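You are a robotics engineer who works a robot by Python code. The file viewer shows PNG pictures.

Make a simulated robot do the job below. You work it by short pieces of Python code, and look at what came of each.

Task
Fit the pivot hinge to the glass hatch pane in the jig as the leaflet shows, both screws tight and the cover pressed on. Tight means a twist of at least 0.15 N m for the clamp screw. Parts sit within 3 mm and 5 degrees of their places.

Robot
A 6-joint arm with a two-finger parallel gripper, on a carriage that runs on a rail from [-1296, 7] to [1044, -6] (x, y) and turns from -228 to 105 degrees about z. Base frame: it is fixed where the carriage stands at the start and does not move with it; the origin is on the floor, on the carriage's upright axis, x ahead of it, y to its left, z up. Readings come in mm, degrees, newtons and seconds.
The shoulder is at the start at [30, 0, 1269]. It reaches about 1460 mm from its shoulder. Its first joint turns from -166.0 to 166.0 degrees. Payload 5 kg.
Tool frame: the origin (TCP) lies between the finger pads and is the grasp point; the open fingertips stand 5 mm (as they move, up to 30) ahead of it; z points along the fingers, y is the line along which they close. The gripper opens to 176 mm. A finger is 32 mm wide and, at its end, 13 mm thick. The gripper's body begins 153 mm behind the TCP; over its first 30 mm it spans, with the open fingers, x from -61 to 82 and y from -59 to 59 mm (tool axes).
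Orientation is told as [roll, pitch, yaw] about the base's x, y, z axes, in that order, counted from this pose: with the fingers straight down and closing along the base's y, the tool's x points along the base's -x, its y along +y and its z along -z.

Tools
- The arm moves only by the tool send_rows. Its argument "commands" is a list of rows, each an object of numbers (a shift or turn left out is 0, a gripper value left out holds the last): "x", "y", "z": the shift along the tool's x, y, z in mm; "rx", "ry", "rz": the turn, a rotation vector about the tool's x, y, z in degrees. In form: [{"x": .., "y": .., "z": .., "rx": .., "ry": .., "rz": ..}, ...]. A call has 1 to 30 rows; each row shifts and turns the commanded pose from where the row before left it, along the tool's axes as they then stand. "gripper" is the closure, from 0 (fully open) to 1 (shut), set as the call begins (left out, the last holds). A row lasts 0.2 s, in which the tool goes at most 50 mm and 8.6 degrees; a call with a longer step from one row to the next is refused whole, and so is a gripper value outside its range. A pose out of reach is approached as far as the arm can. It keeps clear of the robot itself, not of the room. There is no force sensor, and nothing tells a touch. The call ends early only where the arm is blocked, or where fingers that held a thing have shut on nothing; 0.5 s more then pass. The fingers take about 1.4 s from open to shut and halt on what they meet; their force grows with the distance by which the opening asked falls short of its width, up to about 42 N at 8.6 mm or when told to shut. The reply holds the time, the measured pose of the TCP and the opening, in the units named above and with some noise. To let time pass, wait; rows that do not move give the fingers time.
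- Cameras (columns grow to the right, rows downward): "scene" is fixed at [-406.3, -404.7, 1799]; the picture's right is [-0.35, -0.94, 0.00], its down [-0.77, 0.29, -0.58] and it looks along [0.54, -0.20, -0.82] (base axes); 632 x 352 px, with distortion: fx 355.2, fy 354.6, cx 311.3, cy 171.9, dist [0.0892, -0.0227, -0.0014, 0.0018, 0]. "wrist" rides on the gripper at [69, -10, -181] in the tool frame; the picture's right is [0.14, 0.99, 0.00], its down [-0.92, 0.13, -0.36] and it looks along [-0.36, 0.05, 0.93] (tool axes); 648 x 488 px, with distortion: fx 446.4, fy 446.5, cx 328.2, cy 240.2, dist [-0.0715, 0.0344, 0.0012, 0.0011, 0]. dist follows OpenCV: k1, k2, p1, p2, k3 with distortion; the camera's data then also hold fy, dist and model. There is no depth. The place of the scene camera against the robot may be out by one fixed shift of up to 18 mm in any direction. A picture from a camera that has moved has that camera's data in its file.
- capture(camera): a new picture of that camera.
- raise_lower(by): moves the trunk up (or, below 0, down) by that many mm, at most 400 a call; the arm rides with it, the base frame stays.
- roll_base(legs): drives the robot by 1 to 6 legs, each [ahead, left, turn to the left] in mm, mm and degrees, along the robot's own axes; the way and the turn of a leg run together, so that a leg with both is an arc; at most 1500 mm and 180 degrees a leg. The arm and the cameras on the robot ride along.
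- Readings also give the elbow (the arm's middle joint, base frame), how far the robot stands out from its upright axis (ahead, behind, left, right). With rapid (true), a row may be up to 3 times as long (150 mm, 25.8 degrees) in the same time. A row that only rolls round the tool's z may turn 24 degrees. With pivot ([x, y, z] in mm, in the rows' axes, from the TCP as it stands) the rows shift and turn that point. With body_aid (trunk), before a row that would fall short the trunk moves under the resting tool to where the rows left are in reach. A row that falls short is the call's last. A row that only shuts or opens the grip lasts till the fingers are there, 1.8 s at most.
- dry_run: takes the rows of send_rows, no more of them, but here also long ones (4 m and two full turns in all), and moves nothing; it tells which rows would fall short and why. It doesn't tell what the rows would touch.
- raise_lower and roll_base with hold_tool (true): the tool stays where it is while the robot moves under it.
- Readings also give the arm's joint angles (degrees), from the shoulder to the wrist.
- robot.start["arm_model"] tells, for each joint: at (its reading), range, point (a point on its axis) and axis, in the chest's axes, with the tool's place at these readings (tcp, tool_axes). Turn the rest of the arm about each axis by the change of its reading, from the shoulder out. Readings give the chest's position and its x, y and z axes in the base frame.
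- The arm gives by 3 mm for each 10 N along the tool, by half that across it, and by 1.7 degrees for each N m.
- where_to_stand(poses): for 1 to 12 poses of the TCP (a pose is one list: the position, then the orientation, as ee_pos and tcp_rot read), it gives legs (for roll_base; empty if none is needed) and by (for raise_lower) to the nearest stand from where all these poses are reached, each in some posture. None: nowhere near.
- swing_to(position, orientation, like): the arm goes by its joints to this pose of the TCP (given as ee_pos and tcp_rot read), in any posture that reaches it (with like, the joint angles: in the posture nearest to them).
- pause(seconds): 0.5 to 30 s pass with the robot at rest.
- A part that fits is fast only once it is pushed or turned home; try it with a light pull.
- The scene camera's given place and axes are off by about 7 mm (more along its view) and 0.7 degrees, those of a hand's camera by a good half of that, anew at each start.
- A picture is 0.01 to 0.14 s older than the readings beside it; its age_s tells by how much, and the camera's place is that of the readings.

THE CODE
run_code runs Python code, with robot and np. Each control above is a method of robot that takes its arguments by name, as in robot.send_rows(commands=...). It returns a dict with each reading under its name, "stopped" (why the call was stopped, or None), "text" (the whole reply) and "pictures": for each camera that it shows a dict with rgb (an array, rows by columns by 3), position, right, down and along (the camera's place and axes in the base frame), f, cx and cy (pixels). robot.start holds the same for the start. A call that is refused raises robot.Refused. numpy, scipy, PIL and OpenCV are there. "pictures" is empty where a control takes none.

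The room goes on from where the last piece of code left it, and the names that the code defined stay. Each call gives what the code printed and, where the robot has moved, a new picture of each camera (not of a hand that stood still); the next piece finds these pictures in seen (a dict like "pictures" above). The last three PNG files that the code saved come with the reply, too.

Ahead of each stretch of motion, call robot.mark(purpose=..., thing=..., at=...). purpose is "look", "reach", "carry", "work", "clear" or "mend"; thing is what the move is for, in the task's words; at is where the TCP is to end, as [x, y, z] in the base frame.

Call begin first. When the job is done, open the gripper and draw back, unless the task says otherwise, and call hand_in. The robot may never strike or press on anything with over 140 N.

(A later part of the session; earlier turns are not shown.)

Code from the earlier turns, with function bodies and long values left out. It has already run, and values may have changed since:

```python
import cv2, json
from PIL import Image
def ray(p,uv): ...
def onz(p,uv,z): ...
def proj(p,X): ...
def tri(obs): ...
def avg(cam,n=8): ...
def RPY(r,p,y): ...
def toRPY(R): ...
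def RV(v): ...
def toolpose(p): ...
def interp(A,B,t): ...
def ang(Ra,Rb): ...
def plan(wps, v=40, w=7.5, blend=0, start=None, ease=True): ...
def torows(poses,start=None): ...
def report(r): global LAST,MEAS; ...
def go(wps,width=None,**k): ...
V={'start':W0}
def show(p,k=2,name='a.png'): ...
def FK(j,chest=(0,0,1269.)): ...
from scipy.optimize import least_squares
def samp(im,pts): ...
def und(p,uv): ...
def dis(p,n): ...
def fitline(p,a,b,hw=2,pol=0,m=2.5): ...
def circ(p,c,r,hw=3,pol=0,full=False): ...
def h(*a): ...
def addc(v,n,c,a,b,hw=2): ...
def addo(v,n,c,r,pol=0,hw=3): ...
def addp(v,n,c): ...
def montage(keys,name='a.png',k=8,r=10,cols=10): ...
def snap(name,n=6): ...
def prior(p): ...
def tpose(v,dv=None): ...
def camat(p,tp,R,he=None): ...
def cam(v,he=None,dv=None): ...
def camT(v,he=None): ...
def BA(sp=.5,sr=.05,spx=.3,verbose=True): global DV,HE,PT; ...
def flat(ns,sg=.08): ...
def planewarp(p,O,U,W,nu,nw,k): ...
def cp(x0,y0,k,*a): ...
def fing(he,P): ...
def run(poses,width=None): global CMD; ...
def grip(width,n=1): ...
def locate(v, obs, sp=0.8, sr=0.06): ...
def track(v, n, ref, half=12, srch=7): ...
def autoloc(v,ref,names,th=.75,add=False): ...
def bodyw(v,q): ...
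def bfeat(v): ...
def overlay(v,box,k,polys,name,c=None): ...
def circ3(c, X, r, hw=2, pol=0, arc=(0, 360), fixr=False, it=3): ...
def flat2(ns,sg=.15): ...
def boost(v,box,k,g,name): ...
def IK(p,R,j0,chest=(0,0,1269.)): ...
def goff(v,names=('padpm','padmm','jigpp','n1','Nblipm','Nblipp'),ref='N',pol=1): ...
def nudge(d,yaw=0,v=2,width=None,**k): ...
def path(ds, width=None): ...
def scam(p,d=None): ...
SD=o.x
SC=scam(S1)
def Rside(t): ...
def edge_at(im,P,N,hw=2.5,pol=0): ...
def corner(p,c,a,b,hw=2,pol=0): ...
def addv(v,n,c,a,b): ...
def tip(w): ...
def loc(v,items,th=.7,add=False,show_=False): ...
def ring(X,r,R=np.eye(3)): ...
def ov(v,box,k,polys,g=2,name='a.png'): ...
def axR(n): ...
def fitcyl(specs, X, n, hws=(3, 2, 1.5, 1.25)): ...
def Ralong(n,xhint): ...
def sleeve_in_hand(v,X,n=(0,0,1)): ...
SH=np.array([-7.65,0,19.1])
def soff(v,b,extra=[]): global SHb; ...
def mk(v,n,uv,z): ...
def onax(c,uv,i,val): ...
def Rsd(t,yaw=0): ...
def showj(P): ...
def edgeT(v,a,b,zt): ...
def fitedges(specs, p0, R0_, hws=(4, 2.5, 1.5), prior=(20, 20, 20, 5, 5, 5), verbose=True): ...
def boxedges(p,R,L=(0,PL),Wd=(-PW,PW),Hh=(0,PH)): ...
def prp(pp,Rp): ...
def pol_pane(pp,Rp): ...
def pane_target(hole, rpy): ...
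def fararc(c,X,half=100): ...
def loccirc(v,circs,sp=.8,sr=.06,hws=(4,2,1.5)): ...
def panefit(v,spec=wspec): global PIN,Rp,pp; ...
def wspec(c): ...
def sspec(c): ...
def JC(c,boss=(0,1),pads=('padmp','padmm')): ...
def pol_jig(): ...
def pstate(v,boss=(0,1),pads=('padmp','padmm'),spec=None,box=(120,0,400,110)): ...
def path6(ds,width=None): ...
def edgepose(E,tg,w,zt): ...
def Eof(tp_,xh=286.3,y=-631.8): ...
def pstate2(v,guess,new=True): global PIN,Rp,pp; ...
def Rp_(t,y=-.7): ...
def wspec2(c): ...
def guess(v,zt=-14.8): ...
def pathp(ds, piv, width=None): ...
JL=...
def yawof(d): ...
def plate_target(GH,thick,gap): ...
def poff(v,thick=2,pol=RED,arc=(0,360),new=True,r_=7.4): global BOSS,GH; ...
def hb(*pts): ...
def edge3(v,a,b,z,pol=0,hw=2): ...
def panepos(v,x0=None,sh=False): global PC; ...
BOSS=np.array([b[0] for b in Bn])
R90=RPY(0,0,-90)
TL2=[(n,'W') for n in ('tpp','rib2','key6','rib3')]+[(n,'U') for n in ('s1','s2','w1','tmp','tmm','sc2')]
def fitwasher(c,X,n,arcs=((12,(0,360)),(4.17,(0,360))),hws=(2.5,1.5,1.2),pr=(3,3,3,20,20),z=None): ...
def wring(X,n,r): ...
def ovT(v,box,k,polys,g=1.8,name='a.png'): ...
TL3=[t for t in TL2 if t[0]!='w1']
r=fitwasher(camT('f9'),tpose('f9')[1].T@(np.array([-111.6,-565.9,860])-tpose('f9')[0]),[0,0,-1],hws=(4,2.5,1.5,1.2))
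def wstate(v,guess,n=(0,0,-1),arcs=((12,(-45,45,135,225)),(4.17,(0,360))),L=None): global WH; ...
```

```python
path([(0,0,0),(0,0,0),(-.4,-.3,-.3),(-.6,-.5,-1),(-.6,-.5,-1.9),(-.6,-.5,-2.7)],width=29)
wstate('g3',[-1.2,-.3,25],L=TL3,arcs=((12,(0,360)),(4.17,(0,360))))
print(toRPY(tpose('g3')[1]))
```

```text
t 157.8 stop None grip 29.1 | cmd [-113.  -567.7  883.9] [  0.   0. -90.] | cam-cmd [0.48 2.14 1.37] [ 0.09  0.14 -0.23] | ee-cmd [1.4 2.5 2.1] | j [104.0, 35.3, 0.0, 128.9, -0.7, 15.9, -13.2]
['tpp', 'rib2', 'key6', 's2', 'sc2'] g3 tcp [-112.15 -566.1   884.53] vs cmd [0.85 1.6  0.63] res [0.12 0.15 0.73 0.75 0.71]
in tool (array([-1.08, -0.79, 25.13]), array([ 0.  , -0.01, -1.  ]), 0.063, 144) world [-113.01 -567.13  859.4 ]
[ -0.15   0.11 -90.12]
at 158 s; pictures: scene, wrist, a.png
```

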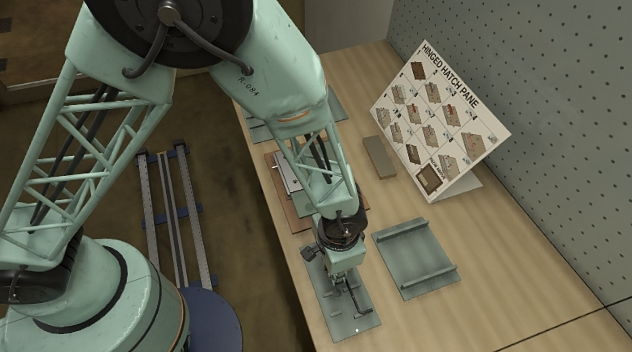

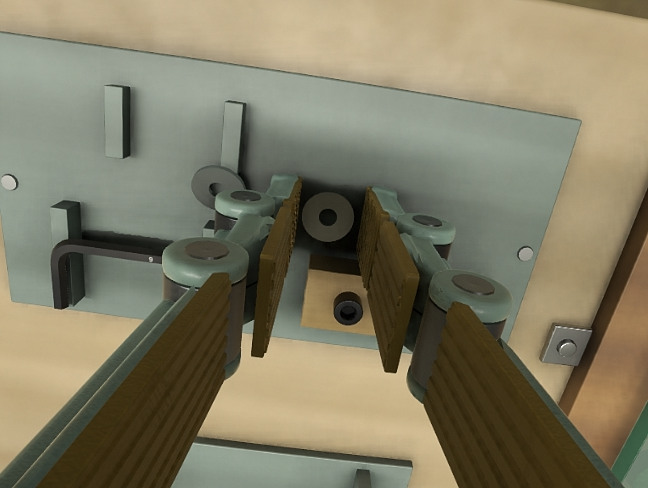

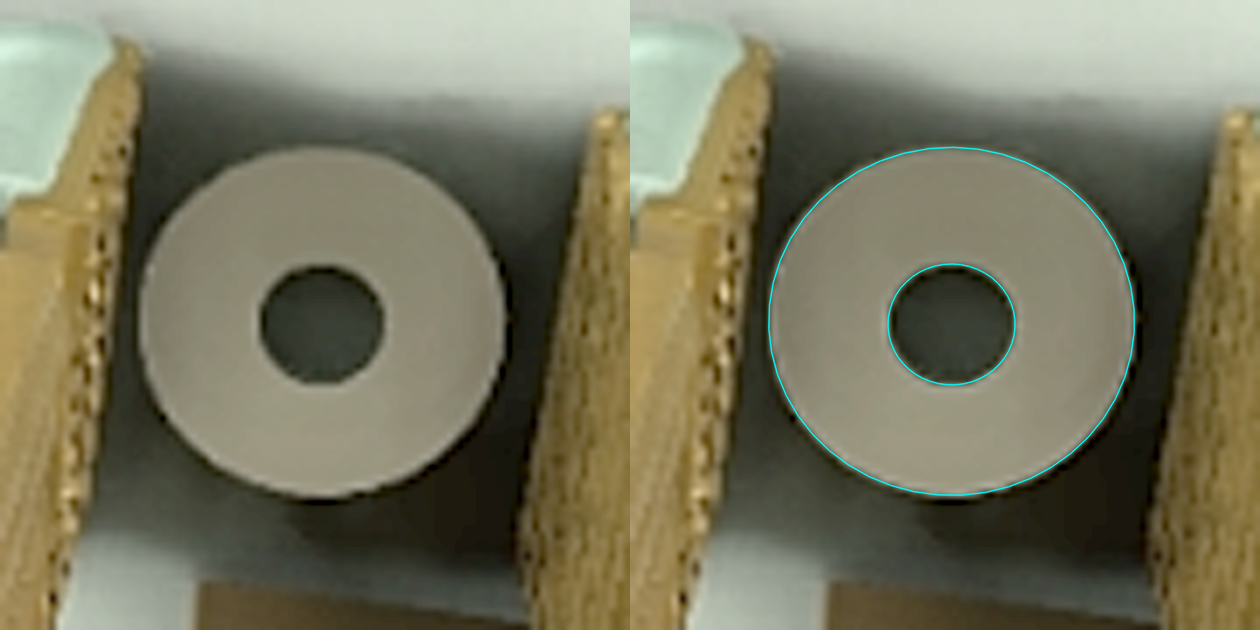

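```python
grip(22.7)
wstate('g4',[-1.1,-.2,25.1],L=TL3,arcs=((12,(-65,65,115,245)),(4.17,(0,360))))
print(toRPY(tpose('g4')[1]))
```

```text
t 158.6 stop None grip 22.6 | cmd [-113.  -567.7  883.9] [  0.   0. -90.] | cam-cmd [1.4  3.22 1.17] [ 0.01  0.07 -0.16] | ee-cmd [1.1 2.7 2.3] | j [104.1, 35.3, 0.0, 128.9, -0.4, 15.8, -13.6]
['tpp', 'rib2', 'key6', 's2', 'sc2'] g4 tcp [-112.71 -565.84  884.97] vs cmd [0.29 1.86 1.07] res [0.15 0.13 0.1  0.57 0.67]
in tool (array([-1.04,  0.17, 24.53]), array([-0.01,  0.01, -1.  ]), 0.069, 124) world [-112.57 -566.87  860.44]
[ -0.08   0.03 -90.12]
at 159 s; pictures: scene, wrist, a.png
```

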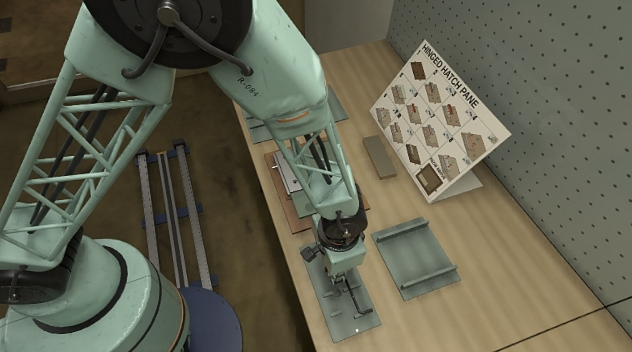

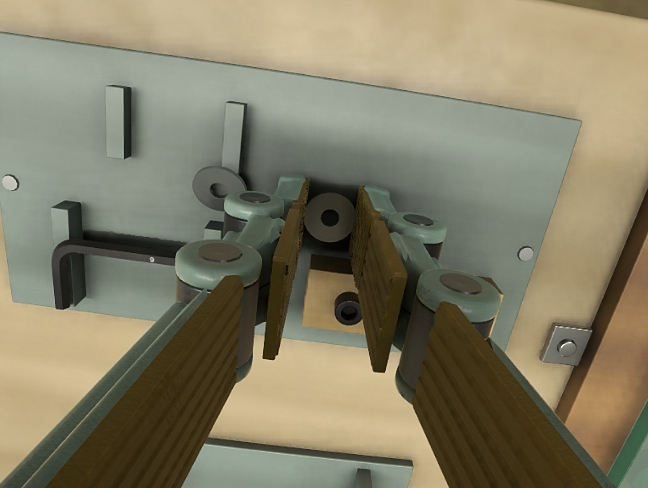

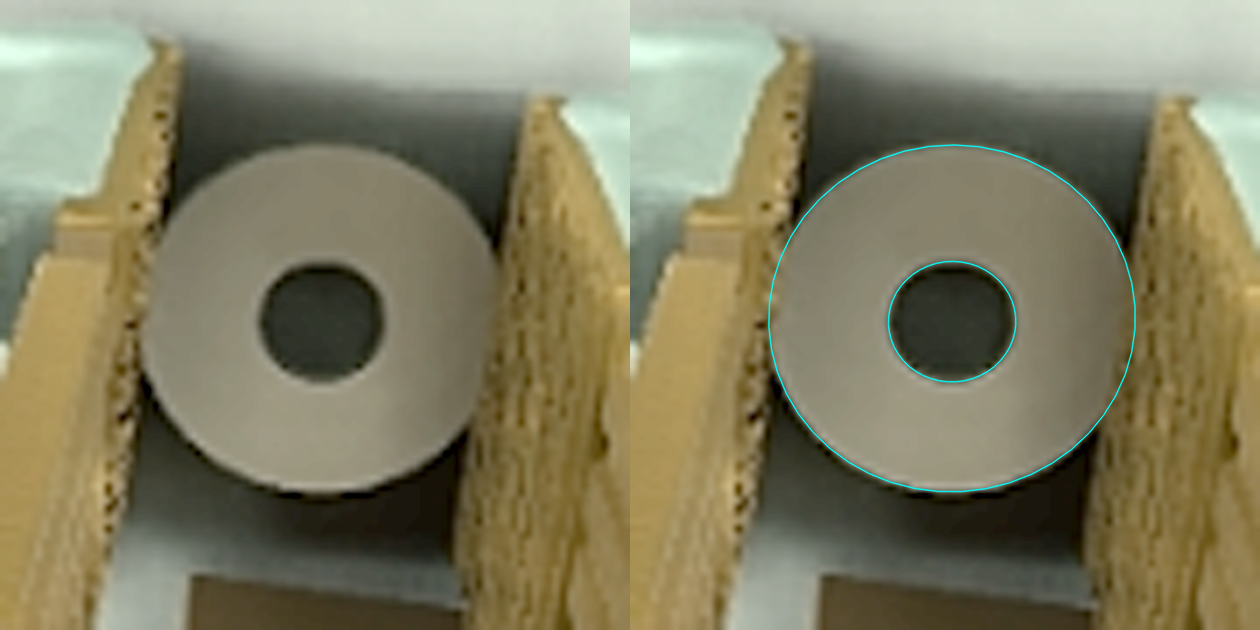

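```python
robot.mark(purpose="carry",thing="washer",at=[285.5,-562.3,921])
path([(0,0,1),(0,0,2.5),(0,0,5),(0,0,8),(0,0,10)])
wstate('g5',[-1.1,.1,24.8],L=TL3,arcs=((12,(-65,65,115,245)),(4.17,(0,360))))
```

```text
t 159.9 stop None grip 22.6 | cmd [-113.  -567.7  893.9] [  0.   0. -90.] | cam-cmd [ 1.03  2.61 -0.18] [ 0.04  0.18 -0.16] | ee-cmd [ 1.5  1.5 -0.6] | j [103.9, 34.5, 0.0, 128.7, -0.6, 16.7, -13.3]
['tpp', 'rib2', 'key6', 's1', 's2', 'tmm', 'sc2'] g5 tcp [-111.74 -566.35  893.07] vs cmd [ 1.26  1.35 -0.83] res [0.13 0.46 0.34 0.1  0.46 0.43 0.64]
in tool (array([ 5.81, -1.01,  4.55]), array([ 0.64,  0.39, -0.67]), 0.345, 76) world [-112.74 -560.53  888.53]
at 160 s; pictures: scene, wrist, a.png
```

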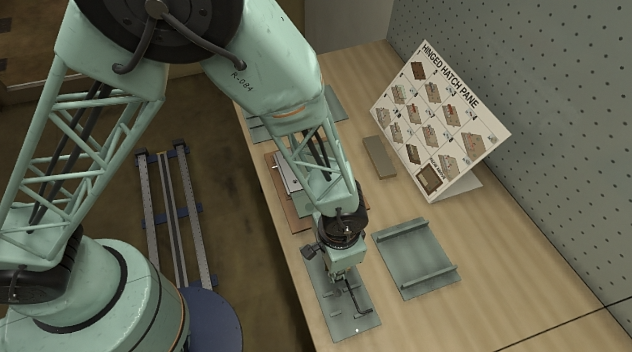

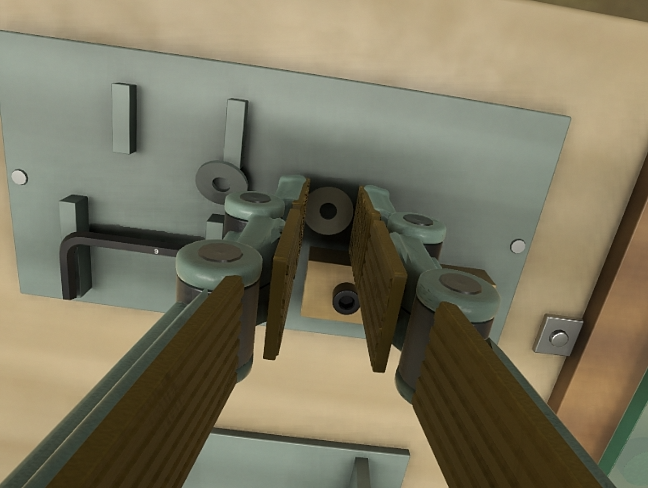

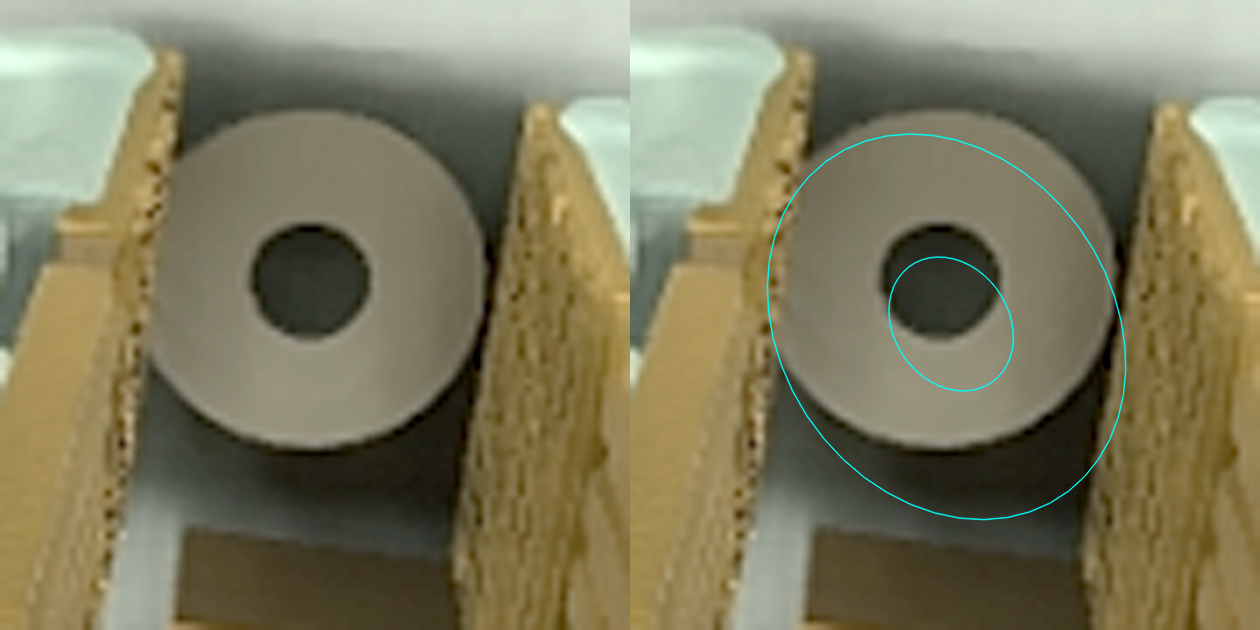

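```python
print([circ3(cam(v),[-112.8,-566.9,860],4.17)[0] for v in('g2','g3','g4','g5')])
robot.mark(purpose="mend",thing="washer",at=[-112.6,-566.5,884.7])
path([(-.2,0,-1.5),(-.4,-.1,-4.5),(-.4,-.2,-7),(-.4,-.2,-8.7),(-.4,-.2,-9.7),(-.4,-.2,-10.3)],width=28)
wstate('g6',[-1.1,0,25],L=TL3,arcs=((12,(0,360)),(4.17,(0,360))))
if abs(WH[0][1])<1.6 and tpose('g6')[0][2]<885.1:
    grip(20.4)
    wstate('g7',[WH[0][0],0,25],L=TL3,arcs=((12,(-50,50,130,230)),(4.17,(0,360))))
```

```text
[array([-112.9 , -566.84,  860.  ]), array([-113.03, -566.93,  860.  ]), array([-112.55, -567.02,  860.  ]), array([-112.54, -566.88,  860.  ])]
t 161.2 stop None grip 28.5 | cmd [-113.4 -567.9  883.6] [  0.   0. -90.] | cam-cmd [1.81 1.98 1.84] [-0.03 -0.02 -0.12] | ee-cmd [1.6 0.9 1. ] | j [104.1, 35.3, 0.0, 128.8, 0.0, 15.8, -14.0]
['tpp', 'rib2', 'key6', 's2', 'sc2'] g6 tcp [-112.26 -566.93  884.52] vs cmd [1.14 0.97 0.92] res [0.09 0.1  0.2  0.49 0.6 ]
in tool (array([-0.08, -0.31, 24.76]), array([-0.01, -0.  , -1.  ]), 0.083, 144) world [-112.57 -567.01  859.75]
t 161.8 stop None grip 18.0 | cmd [-113.4 -567.9  883.6] [  0.   0. -90.] | cam-cmd [-0.71  1.45  2.43] [ 0.06  0.   -0.16] | ee-cmd [-1.1  1.3  2.3] | j [104.2, 35.2, 0.0, 128.8, 0.1, 15.9, -14.3]
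['tpp', 'rib2', 'key6', 's1', 's2', 'tmm'] g7 tcp [-113.64 -566.4   885.71] vs cmd [-0.24  1.5   2.11] res [0.11 0.51 0.49 0.3  0.31 0.51]
in tool (array([-0.92,  0.38, 27.34]), array([ 0.02,  0.01, -1.  ]), 0.073, 111) world [-113.29 -567.29  858.37]
at 162 s; pictures: scene, wrist, a.png
```

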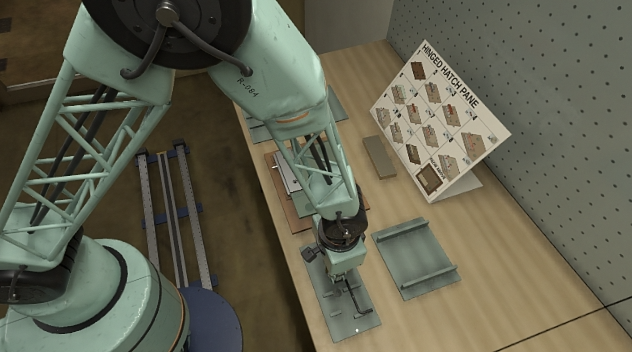

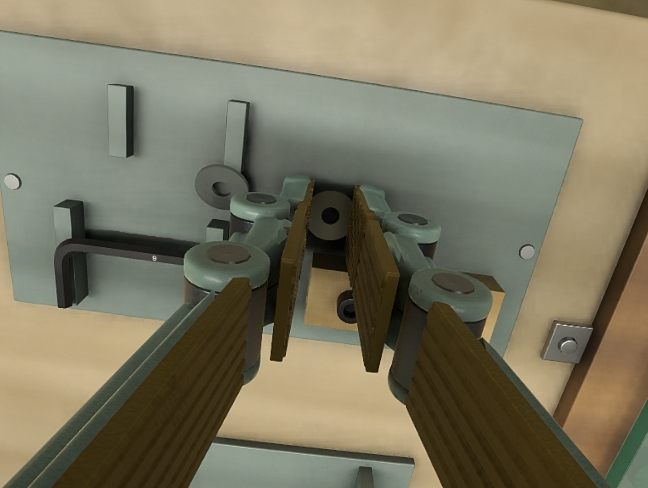

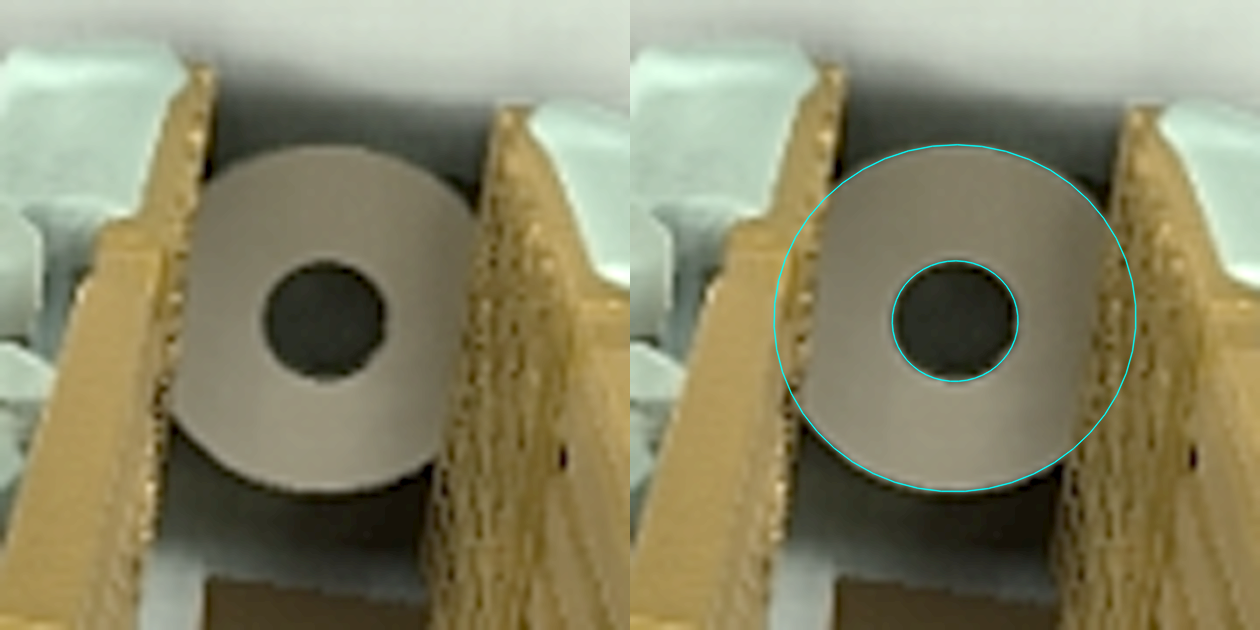

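```python
def tm(va,vb,u,half=10,srch=10):
    K=8;A=V[va]['rgb'];B=V[vb]['rgb'];x,y=int(u[0]),int(u[1])
    T=cv2.resize(A[y-half:y+half,x-half:x+half],None,fx=K,fy=K,interpolation=cv2.INTER_CUBIC);I=cv2.resize(B[y-half-srch:y+half+srch,x-half-srch:x+half+srch],None,fx=K,fy=K,interpolation=cv2.INTER_CUBIC)
    _,mx,_,l=cv2.minMaxLoc(cv2.matchTemplate(I,T,cv2.TM_CCOEFF_NORMED));return np.array(l)/K-srch
for v in ('g5','g4','f8','f4','g7','g1','g2'):
    o=[]
    for (a,b),zz in zip((((296,184),(368,193)),((253,200),(416,219)),((226,255),(457,283))),(24,-25,-72)):
        d=tm('f5',v,b,8,14)-tm('f5',v,a,8,14);o.append(20.1+d[0]*(zz+181+12)/446)
    print(v,V[v]['grip'],np.round(o,2))
from scipy.optimize import minimize
def relz(va,vb):
    pts=[(115,90),(117,155),(232,107),(572,125),(525,255),(565,345),(65,208),(62,300),(400,466),(215,185)]
    X=[];U=[]
    for u in pts:
        X.append(onz(cam(va),u,860));U.append(np.array(u)+tm(va,vb,u,9,7))
    o=least_squares(lambda d:np.r_[(proj(camat(V[va],tpose(va)[0]+d[:3],RV(d[3:])@tpose(va)[1],None),np.array(X))-U).ravel(),d[3:]],np.zeros(6),loss='soft_l1',f_scale=.1)
    print(va,vb,o.x,np.median(abs(o.fun)).round(2))
for v in('f3','f4','f6','f7','f8','f9','g1','g2','g4','g6','g7'): relz('g3',v)
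print(SD,SC,SH)
```

```text
g5 22.6 [23.38 22.27 22.41]
g4 22.6 [23.32 22.55 22.64]
f8 22.2 [23.38 22.22 22.24]
f4 20.1 [20.28 20.05 20.17]
g7 18.0 [18.64 18.4  18.44]
g1 16.3 [15.78 16.19 16.4 ]
g2 13.3 [12.92 13.08 13.28]
g3 f3 [ 0.82  1.08  1.1   0.14 -0.14 -0.03] 0.08
g3 f4 [ 0.87  1.08  1.29  0.19 -0.14 -0.03] 0.06
g3 f6 [-0.84  1.96  0.25  0.03 -0.15 -0.05] 0.1
g3 f7 [ 0.2   1.38  0.06  0.11 -0.13 -0.04] 0.07
g3 f8 [ 1.72  0.06  0.92 -0.1   0.11 -0.03] 0.04
g3 f9 [ 0.26  0.63  0.98 -0.08  0.08 -0.04] 0.05
g3 g1 [ 0.33  0.72  1.03 -0.07  0.07 -0.03] 0.07
g3 g2 [ 0.34  0.63  1.09 -0.06  0.1  -0.04] 0.04
g3 g4 [-0.44  0.22  0.34 -0.14 -0.07 -0.01] 0.04
g3 g6 [-0.01 -0.9  -0.08 -0.12 -0.18  0.  ] 0.06
g3 g7 [-1.36 -0.37  1.08 -0.24 -0.19 -0.03] 0.06
[ 7.9   4.9  19.85  0.01  0.56  0.32] {'position': array([-398.4 , -399.8 , 1818.85]), 'right': array([-0.35, -0.94,  0.  ]), 'down': array([-0.77,  0.28, -0.57]), 'along': array([ 0.53, -0.2 , -0.82]), 'f': 355.2, 'cx': 311.3, 'cy': 171.9, 'fy': 354.6, 'dist': array([ 0.09, -0.02, -0.  ,  0.  ,  0.  ]), 'model': 'radial', 'age_s': 0.045, 'rgb': array([[[ 48,  39,  22],
        [ 48,  38,  22],
        [ 48,  39,  22],
        ...,
        [ 99, 102,  90],
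        [ 98, 102,  90],
        [ 99, 102,  90]],

       [[ 47,  38,  22],
        [ 48,  38,  22],
        [ 48,  38,  22],
        ...,
        [ 99, 102,  90],
        [ 99, 102,  90],
        [ 99, 102,  90]],

       [[ 47,  37,  21],
        [ 47,  37,  21],
        [ 48,  38,  22],
        ...,
        [ 99, 102,  90],
        [ 99, 102,  90],
        [ 99, 102,  90]],

       ...,

       [[133, 156, 140],
        [134, 157, 141],
        [133, 156, 140],
        ...,
        [131, 115,  84],
        [129, 114,  83],
        [130, 115,  85]],

       [[133, 156, 140],
        [133, 156, 140],
        [134, 157, 141],
        ...,
        [132, 116,  84],
        [130, 114,  83],
        [130, 115,  84]],

       [[134, 157, 140],
        [134, 157, 141],
        [134, 157, 141],
        ...,
        [131, 115,  83],
        [128, 113,  82],
        [129, 114,  83]]], shape=(352, 632, 3), dtype=uint8)} [-7.65  0.   19.1 ]
at 162 s; pictures: none, as the robot has not moved
```

```python
path([(0,0,0),(0,0,0),(0,0,-.6),(0,0,-1.3)],width=26.5)
wstate('g8',[-.5,.3,25],L=TL3,arcs=((12,(-70,70,110,250)),(4.17,(0,360))));relz('g3','g8')
```

```text
t 163.0 stop None grip 26.0 | cmd [-113.4 -567.9  882.3] [  0.   0. -90.] | cam-cmd [2.23 3.11 1.58] [-0.05 -0.06 -0.13] | ee-cmd [1.7 1.2 2.8] | j [104.2, 35.4, 0.0, 128.8, 0.1, 15.8, -14.2]
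['tpp', 'rib2', 'key6', 's2', 'sc2'] g8 tcp [-112.89 -566.81  884.35] vs cmd [0.51 1.09 2.05] res [0.22 0.19 0.18 0.5  0.49]
in tool (array([ 1.98,  0.17, 15.15]), array([ 0.01,  0.49, -0.87]), 0.417, 97) world [-112.7  -564.84  869.19]
g3 g8 [-0.6  -0.7  -0.23 -0.22 -0.2  -0.04] 0.05
at 163 s; pictures: scene, wrist, a.png
```

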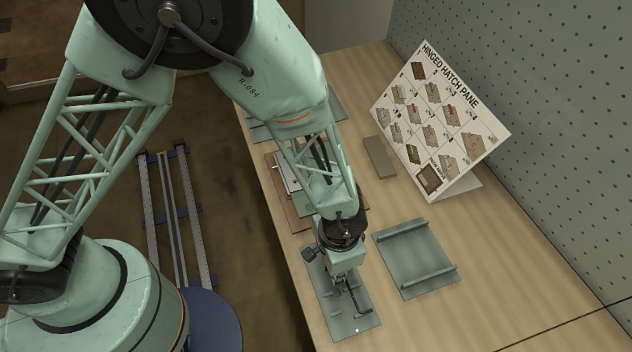

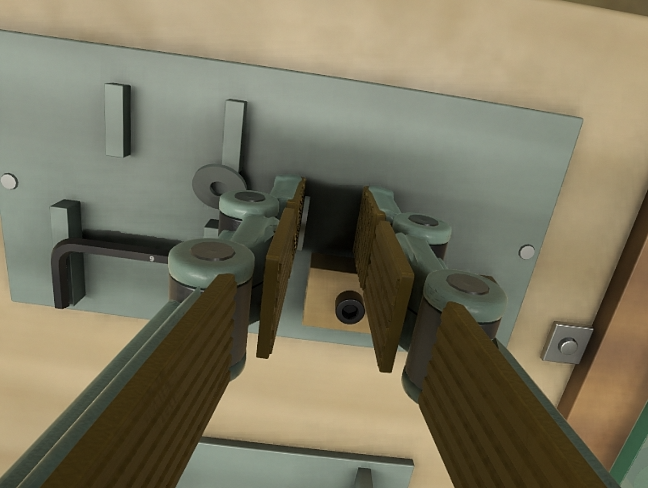

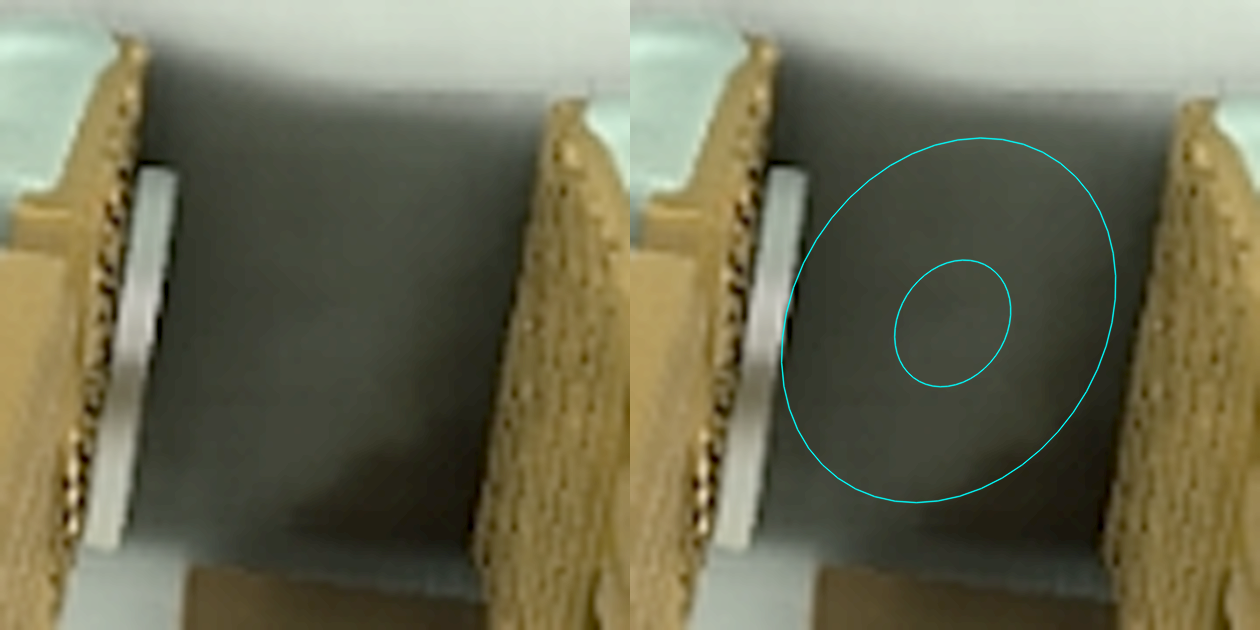

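```python
robot.mark(purpose="mend",thing="washer",at=[-124,-566.8,892.7])
path([(-.3,0,2.5),(-1.5,0,5),(-3.5,0,7.5),(-5.5,0,9.5),(-6.8,0,10.6),(-7.2,0,11)])
snap('g9',10);loc('g9',TL3,th=.6)
boost('g9',(275,160,395,280),7,2,'a.png');
```

```text
t 164.4 stop None grip 26.0 | cmd [-120.6 -567.9  893.3] [  0.   0. -90.] | cam-cmd [ 1.24  2.74 -0.85] [-0.04 -0.03 -0.2 ] | ee-cmd [ 0.8  1.5 -0.1] | j [104.8, 34.7, 0.0, 128.5, 0.2, 16.8, -14.9]
['tpp', 'rib2', 's1', 's2', 'tmm'] g9 tcp [-119.81 -566.41  892.43] vs cmd [ 0.79  1.49 -0.87] res [0.18 0.61 0.13 0.43 0.12]
at 164 s; pictures: scene, wrist, a.png
```

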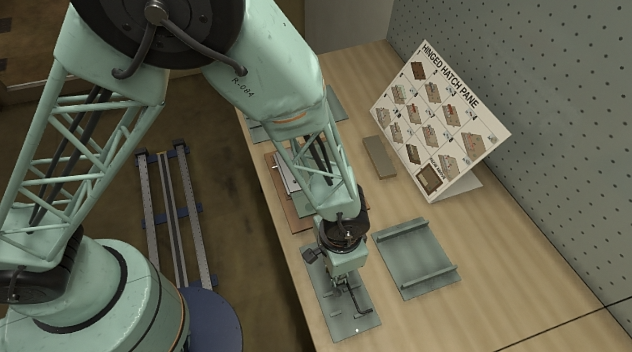

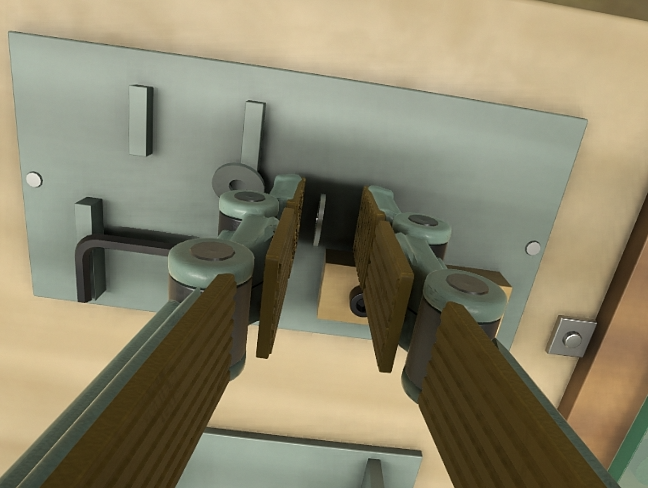

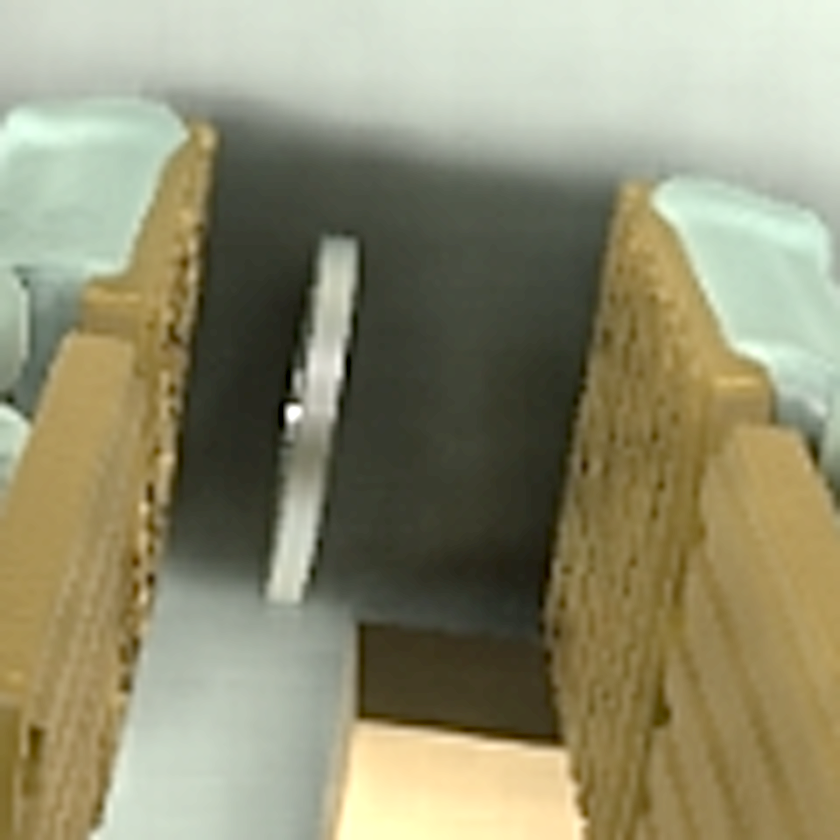

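```python
c=camT('g9');a=onz(c,(275+340/7-.43,160+238/7-.43),26);b=onz(c,(275+286/7-.43,160+603/7-.43),18.5);print(a,b)
dy=(a[1]+b[1])/2
robot.mark(purpose="reach",thing="washer",at=[-124.2,-566.4,892.4])
path([(dy*.3,0,0),(dy*.65,0,0),(dy*.9,0,0),(dy,0,0)],width=15)
snap('h1',8);loc('h1',TL3,th=.6)
boost('h1',(275,160,395,280),7,2,'a.png');
```

```text
[ 9.37 -4.25 26.  ] [-13.32  -4.56  18.5 ]
t 165.5 stop None grip 15.3 | cmd [-125.01 -567.9   893.3 ] [  0.   0. -90.] | cam-cmd [ 0.51  1.81 -2.12] [-0.14 -0.02 -0.23] | ee-cmd [ 1.21  2.8  -0.4 ] | j [105.3, 34.7, 0.0, 128.4, 0.2, 16.9, -15.5]
['tpp', 'rib2', 'key6', 's1', 's2', 'tmp', 'tmm'] h1 tcp [-124.8  -566.29  892.51] vs cmd [ 0.2   1.61 -0.79] res [0.15 0.76 0.39 0.07 0.53 0.22 0.26]
at 166 s; pictures: scene, wrist, a.png
```

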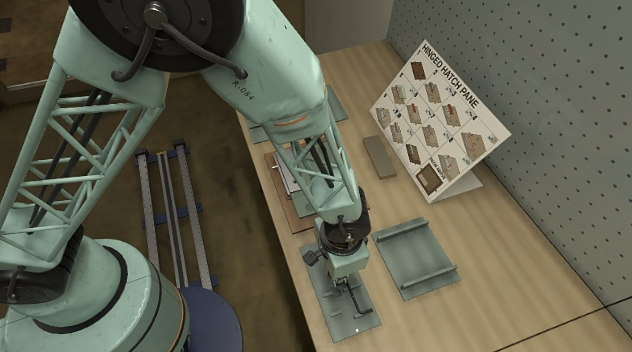

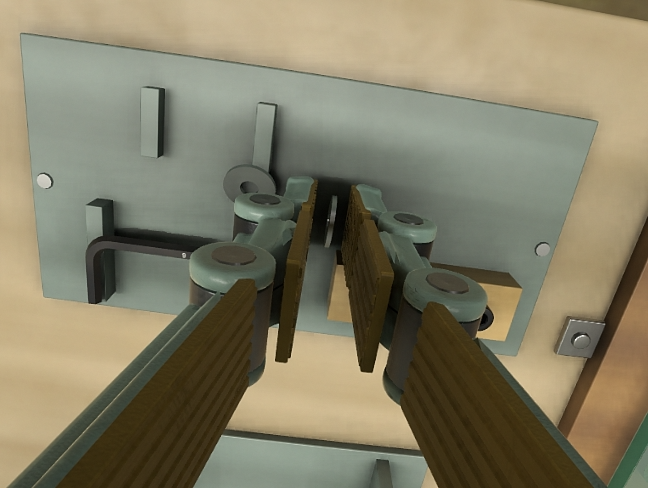

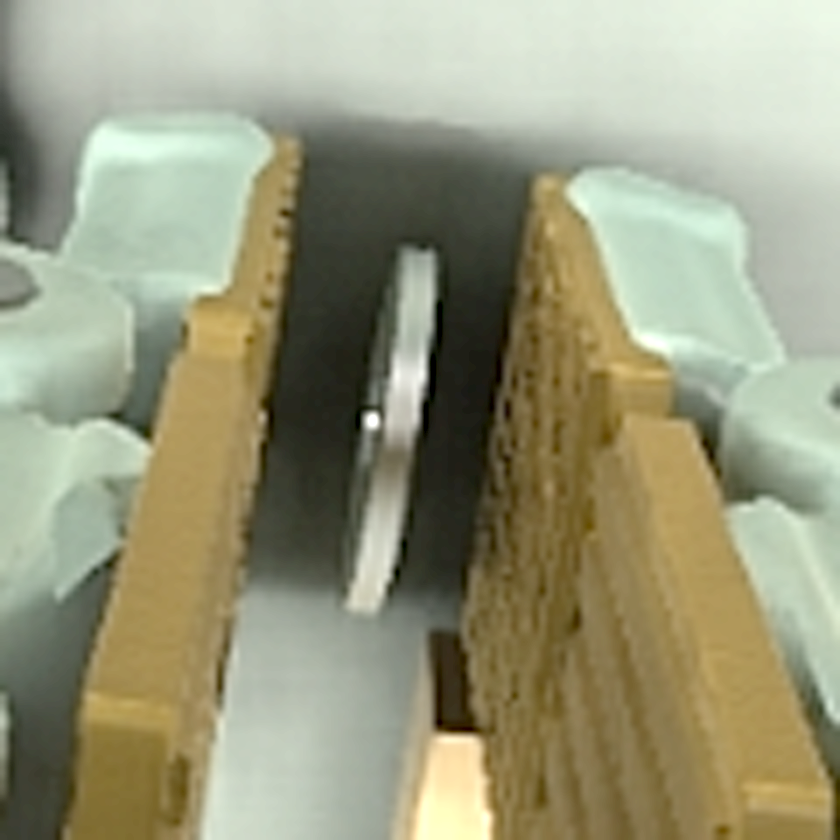

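```python
grip(0)
snap('h2',6);loc('h2',TL3,th=.6)
robot.mark(purpose="carry",thing="washer",at=[279.6,-561.2,929])
path([(0,0,3),(1,0,12),(5,0,26),(12,0,38)])
snap('h3',8)
S_=avg('scene',10)
Image.fromarray(np.hstack([boost('h2',(275,160,395,280),5,2,None),boost('h3',(255,140,395,260),5,2,None),cv2.resize(S_['rgb'][250:325,305:380],None,fx=8,fy=8,interpolation=cv2.INTER_CUBIC).astype(np.uint8)])).save('a.png')
```

```text
t 166.3 stop None grip 2.1 | cmd [-125.01 -567.9   893.3 ] [  0.   0. -90.] | cam-cmd [ 0.58  1.7  -2.02] [-0.15 -0.02 -0.23] | ee-cmd [ 1.31  2.7  -0.4 ] | j [105.3, 34.7, 0.0, 128.4, 0.2, 16.9, -15.4]
['tpp', 'rib2', 'key6', 's1', 's2', 'tmp', 'tmm'] h2 tcp [-124.75 -566.38  892.53] vs cmd [ 0.26  1.52 -0.77] res [0.17 0.79 0.16 0.27 0.51 0.27 0.25]
t 167.6 stop None grip 1.8 | cmd [-113.01 -567.9   931.3 ] [  0.   0. -90.] | cam-cmd [ 2.59  1.06 -0.47] [-0.04  0.1  -0.17] | ee-cmd [ 2.11  1.4  -0.9 ] | j [104.0, 31.1, 0.0, 128.0, -0.1, 20.9, -13.8]
at 168 s; pictures: scene, wrist, a.png
```

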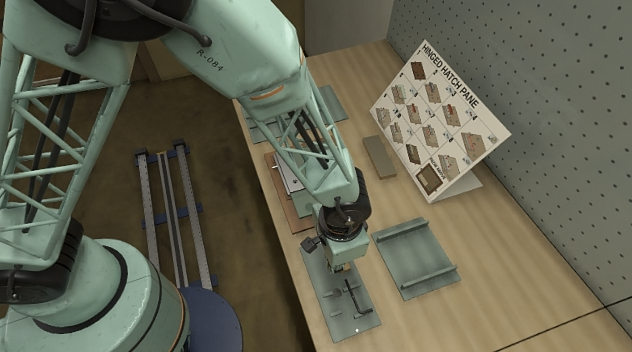

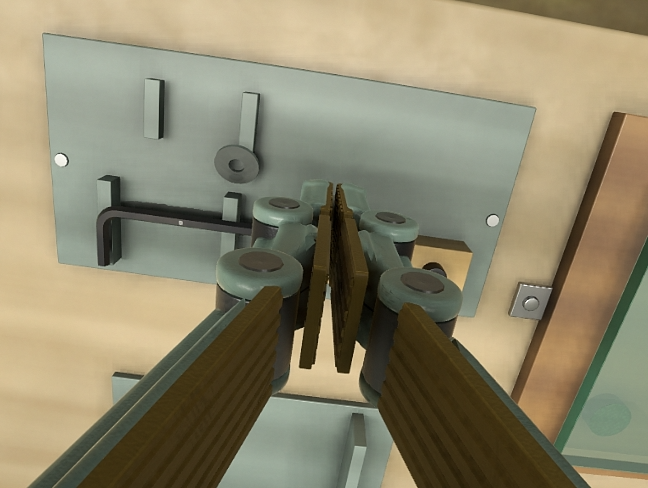

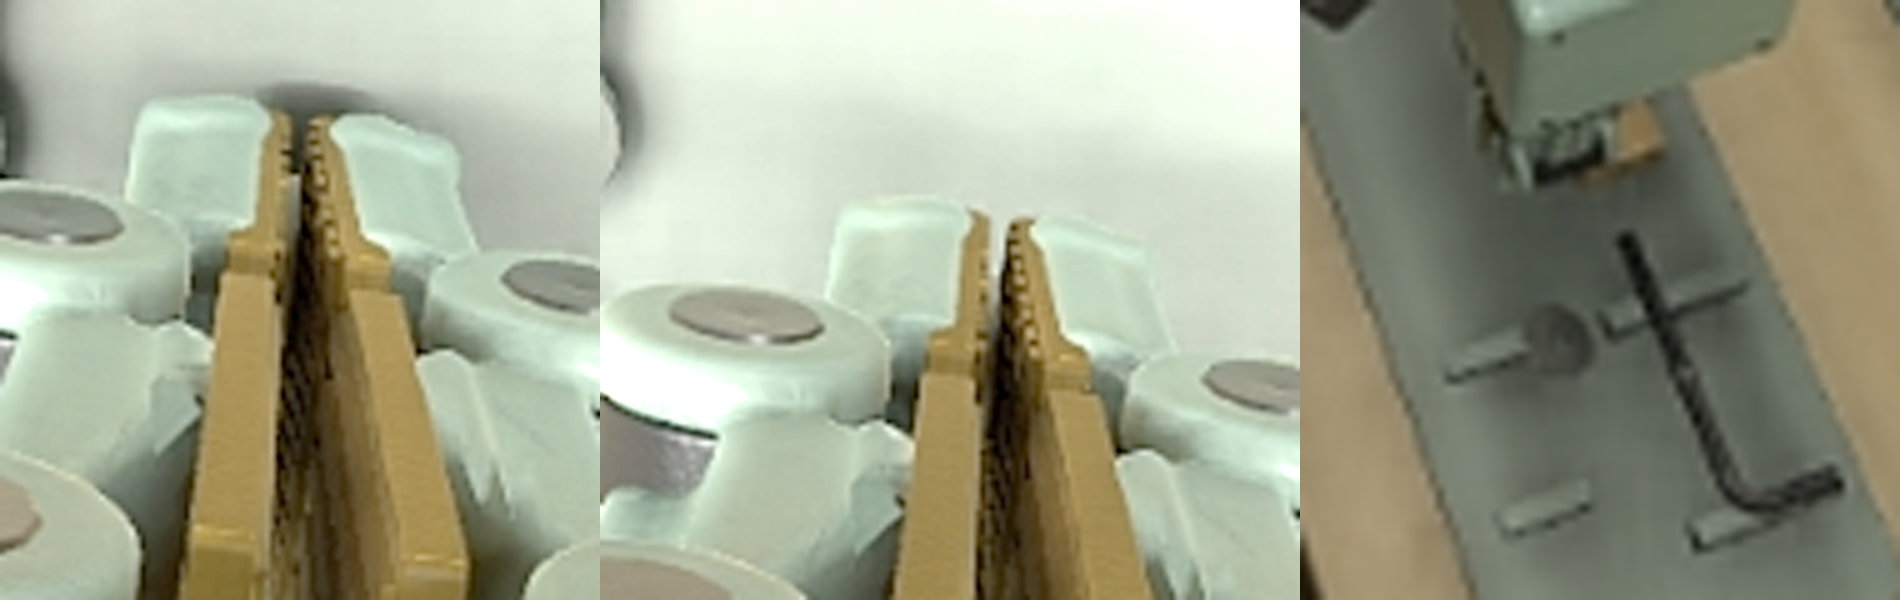

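```python
ZP=893.75
Rw=RV([0,10,0])@R90;FOOT=np.array([-2.1,0,35.1])
def wt(b): return np.array([b[0]-12.2,b[1],ZP+.2])-Rw@FOOT
T=wt(BOSS[1]);print(T)
off=np.array([1.0,.9,-.8])
go([([-60,-566,955],R90),(T+[-25,0,24],Rw),(T-off+[0,0,7],Rw)],v=45,blend=30)
path([(0,0,-1.8),(0,0,-3.2),(0,0,-4),(0,0,-4.4)])
snap('h4',12);loc('h4',JL,th=.6)
p,R=tpose('h4');print('foot',p+R@FOOT,toRPY(R))
show(V['h4'],name='a.png')
```

```text
[ 279.45 -561.23  928.52]
t 170.2 stop None grip 1.8 | cmd [ 278.45 -562.13  936.32] [-10.   0. -90.] | cam-cmd [ 1.02  0.76 -0.38] [ 0.    0.17 -0.3 ] | ee-cmd [ 1.65  0.43 -0.62] | j [61.1, 33.8, 0.0, 120.7, -17.2, 31.7, 44.2]
t 171.3 stop None grip 1.8 | cmd [ 278.45 -562.13  931.92] [-10.   0. -90.] | cam-cmd [ 0.42  0.38 -3.35] [ 0.15  0.17 -0.22] | ee-cmd [ 0.75 -0.07 -3.72] | j [61.3, 34.3, 0.0, 120.8, -17.4, 31.1, 44.3]
['n1', 'tabR', 'n6', 'jigpp', 'trays'] h4 tcp [ 279.28 -561.79  929.24] vs cmd [ 0.83  0.34 -2.67] res [0.39 0.89 0.66 0.05 0.46]
foot [ 273.07 -563.77  894.69] [-10.18   0.16 -90.25]
at 171 s; pictures: scene, wrist, a.png
```

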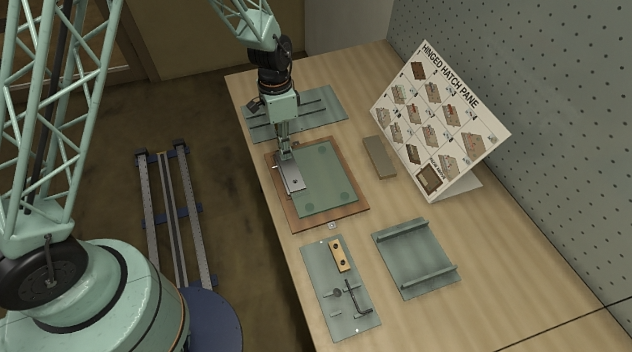

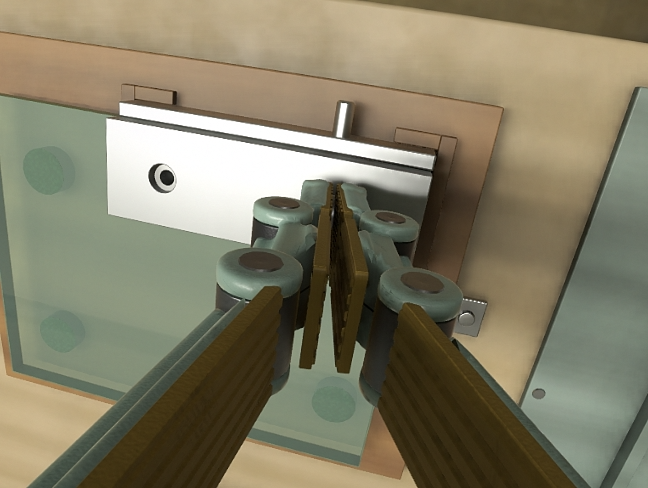

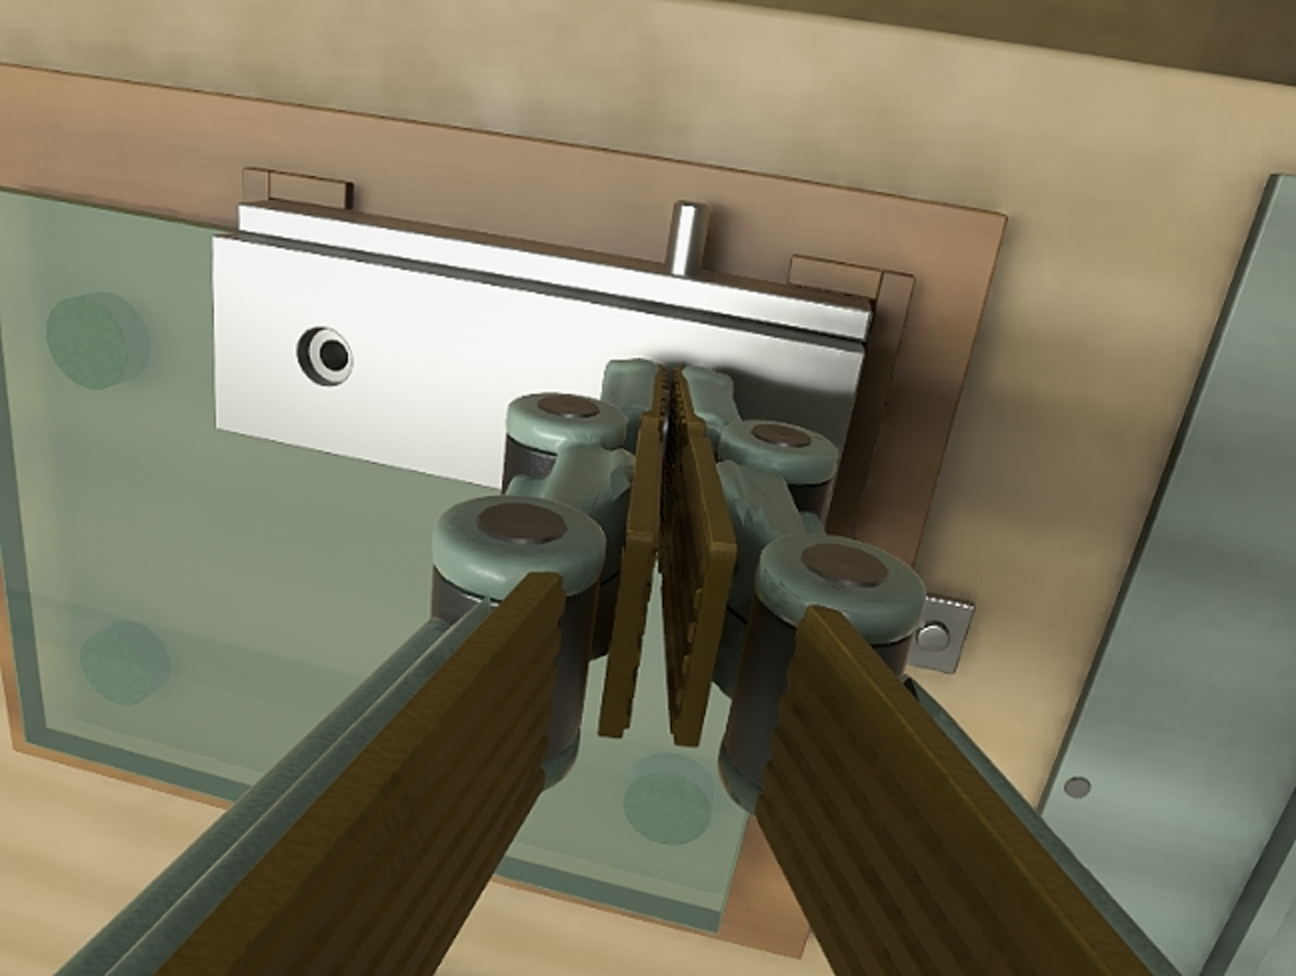

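```python
path([(.1,.15,-.25),(.15,.25,-.5),(.2,.3,-.7)])
grip(50,2)
snap('h5',12);loc('h5',JL,th=.6)
show(V['h5'],name='a.png')
```

```text
t 172.0 stop None grip 1.8 | cmd [ 278.65 -561.83  931.22] [-10.   0. -90.] | cam-cmd [ 0.17 -0.47 -1.12] [ 0.13  0.16 -0.27] | ee-cmd [ 0.75 -1.57 -1.42] | j [61.3, 34.3, 0.0, 120.8, -17.4, 31.1, 44.3]
t 173.2 stop None grip 50.3 | cmd [ 278.65 -561.83  931.22] [-10.   0. -90.] | cam-cmd [ 0.59 -0.66 -0.61] [ 0.13  0.19 -0.28] | ee-cmd [ 1.15 -1.77 -0.92] | j [61.3, 34.3, 0.0, 120.7, -17.3, 31.2, 44.3]
['n1', 'n6', 'jigpp'] h5 tcp [ 279.27 -562.87  930.2 ] vs cmd [ 0.62 -1.04 -1.02] res [0.33 0.24 0.04]
at 173 s; pictures: scene, wrist, a.png
```

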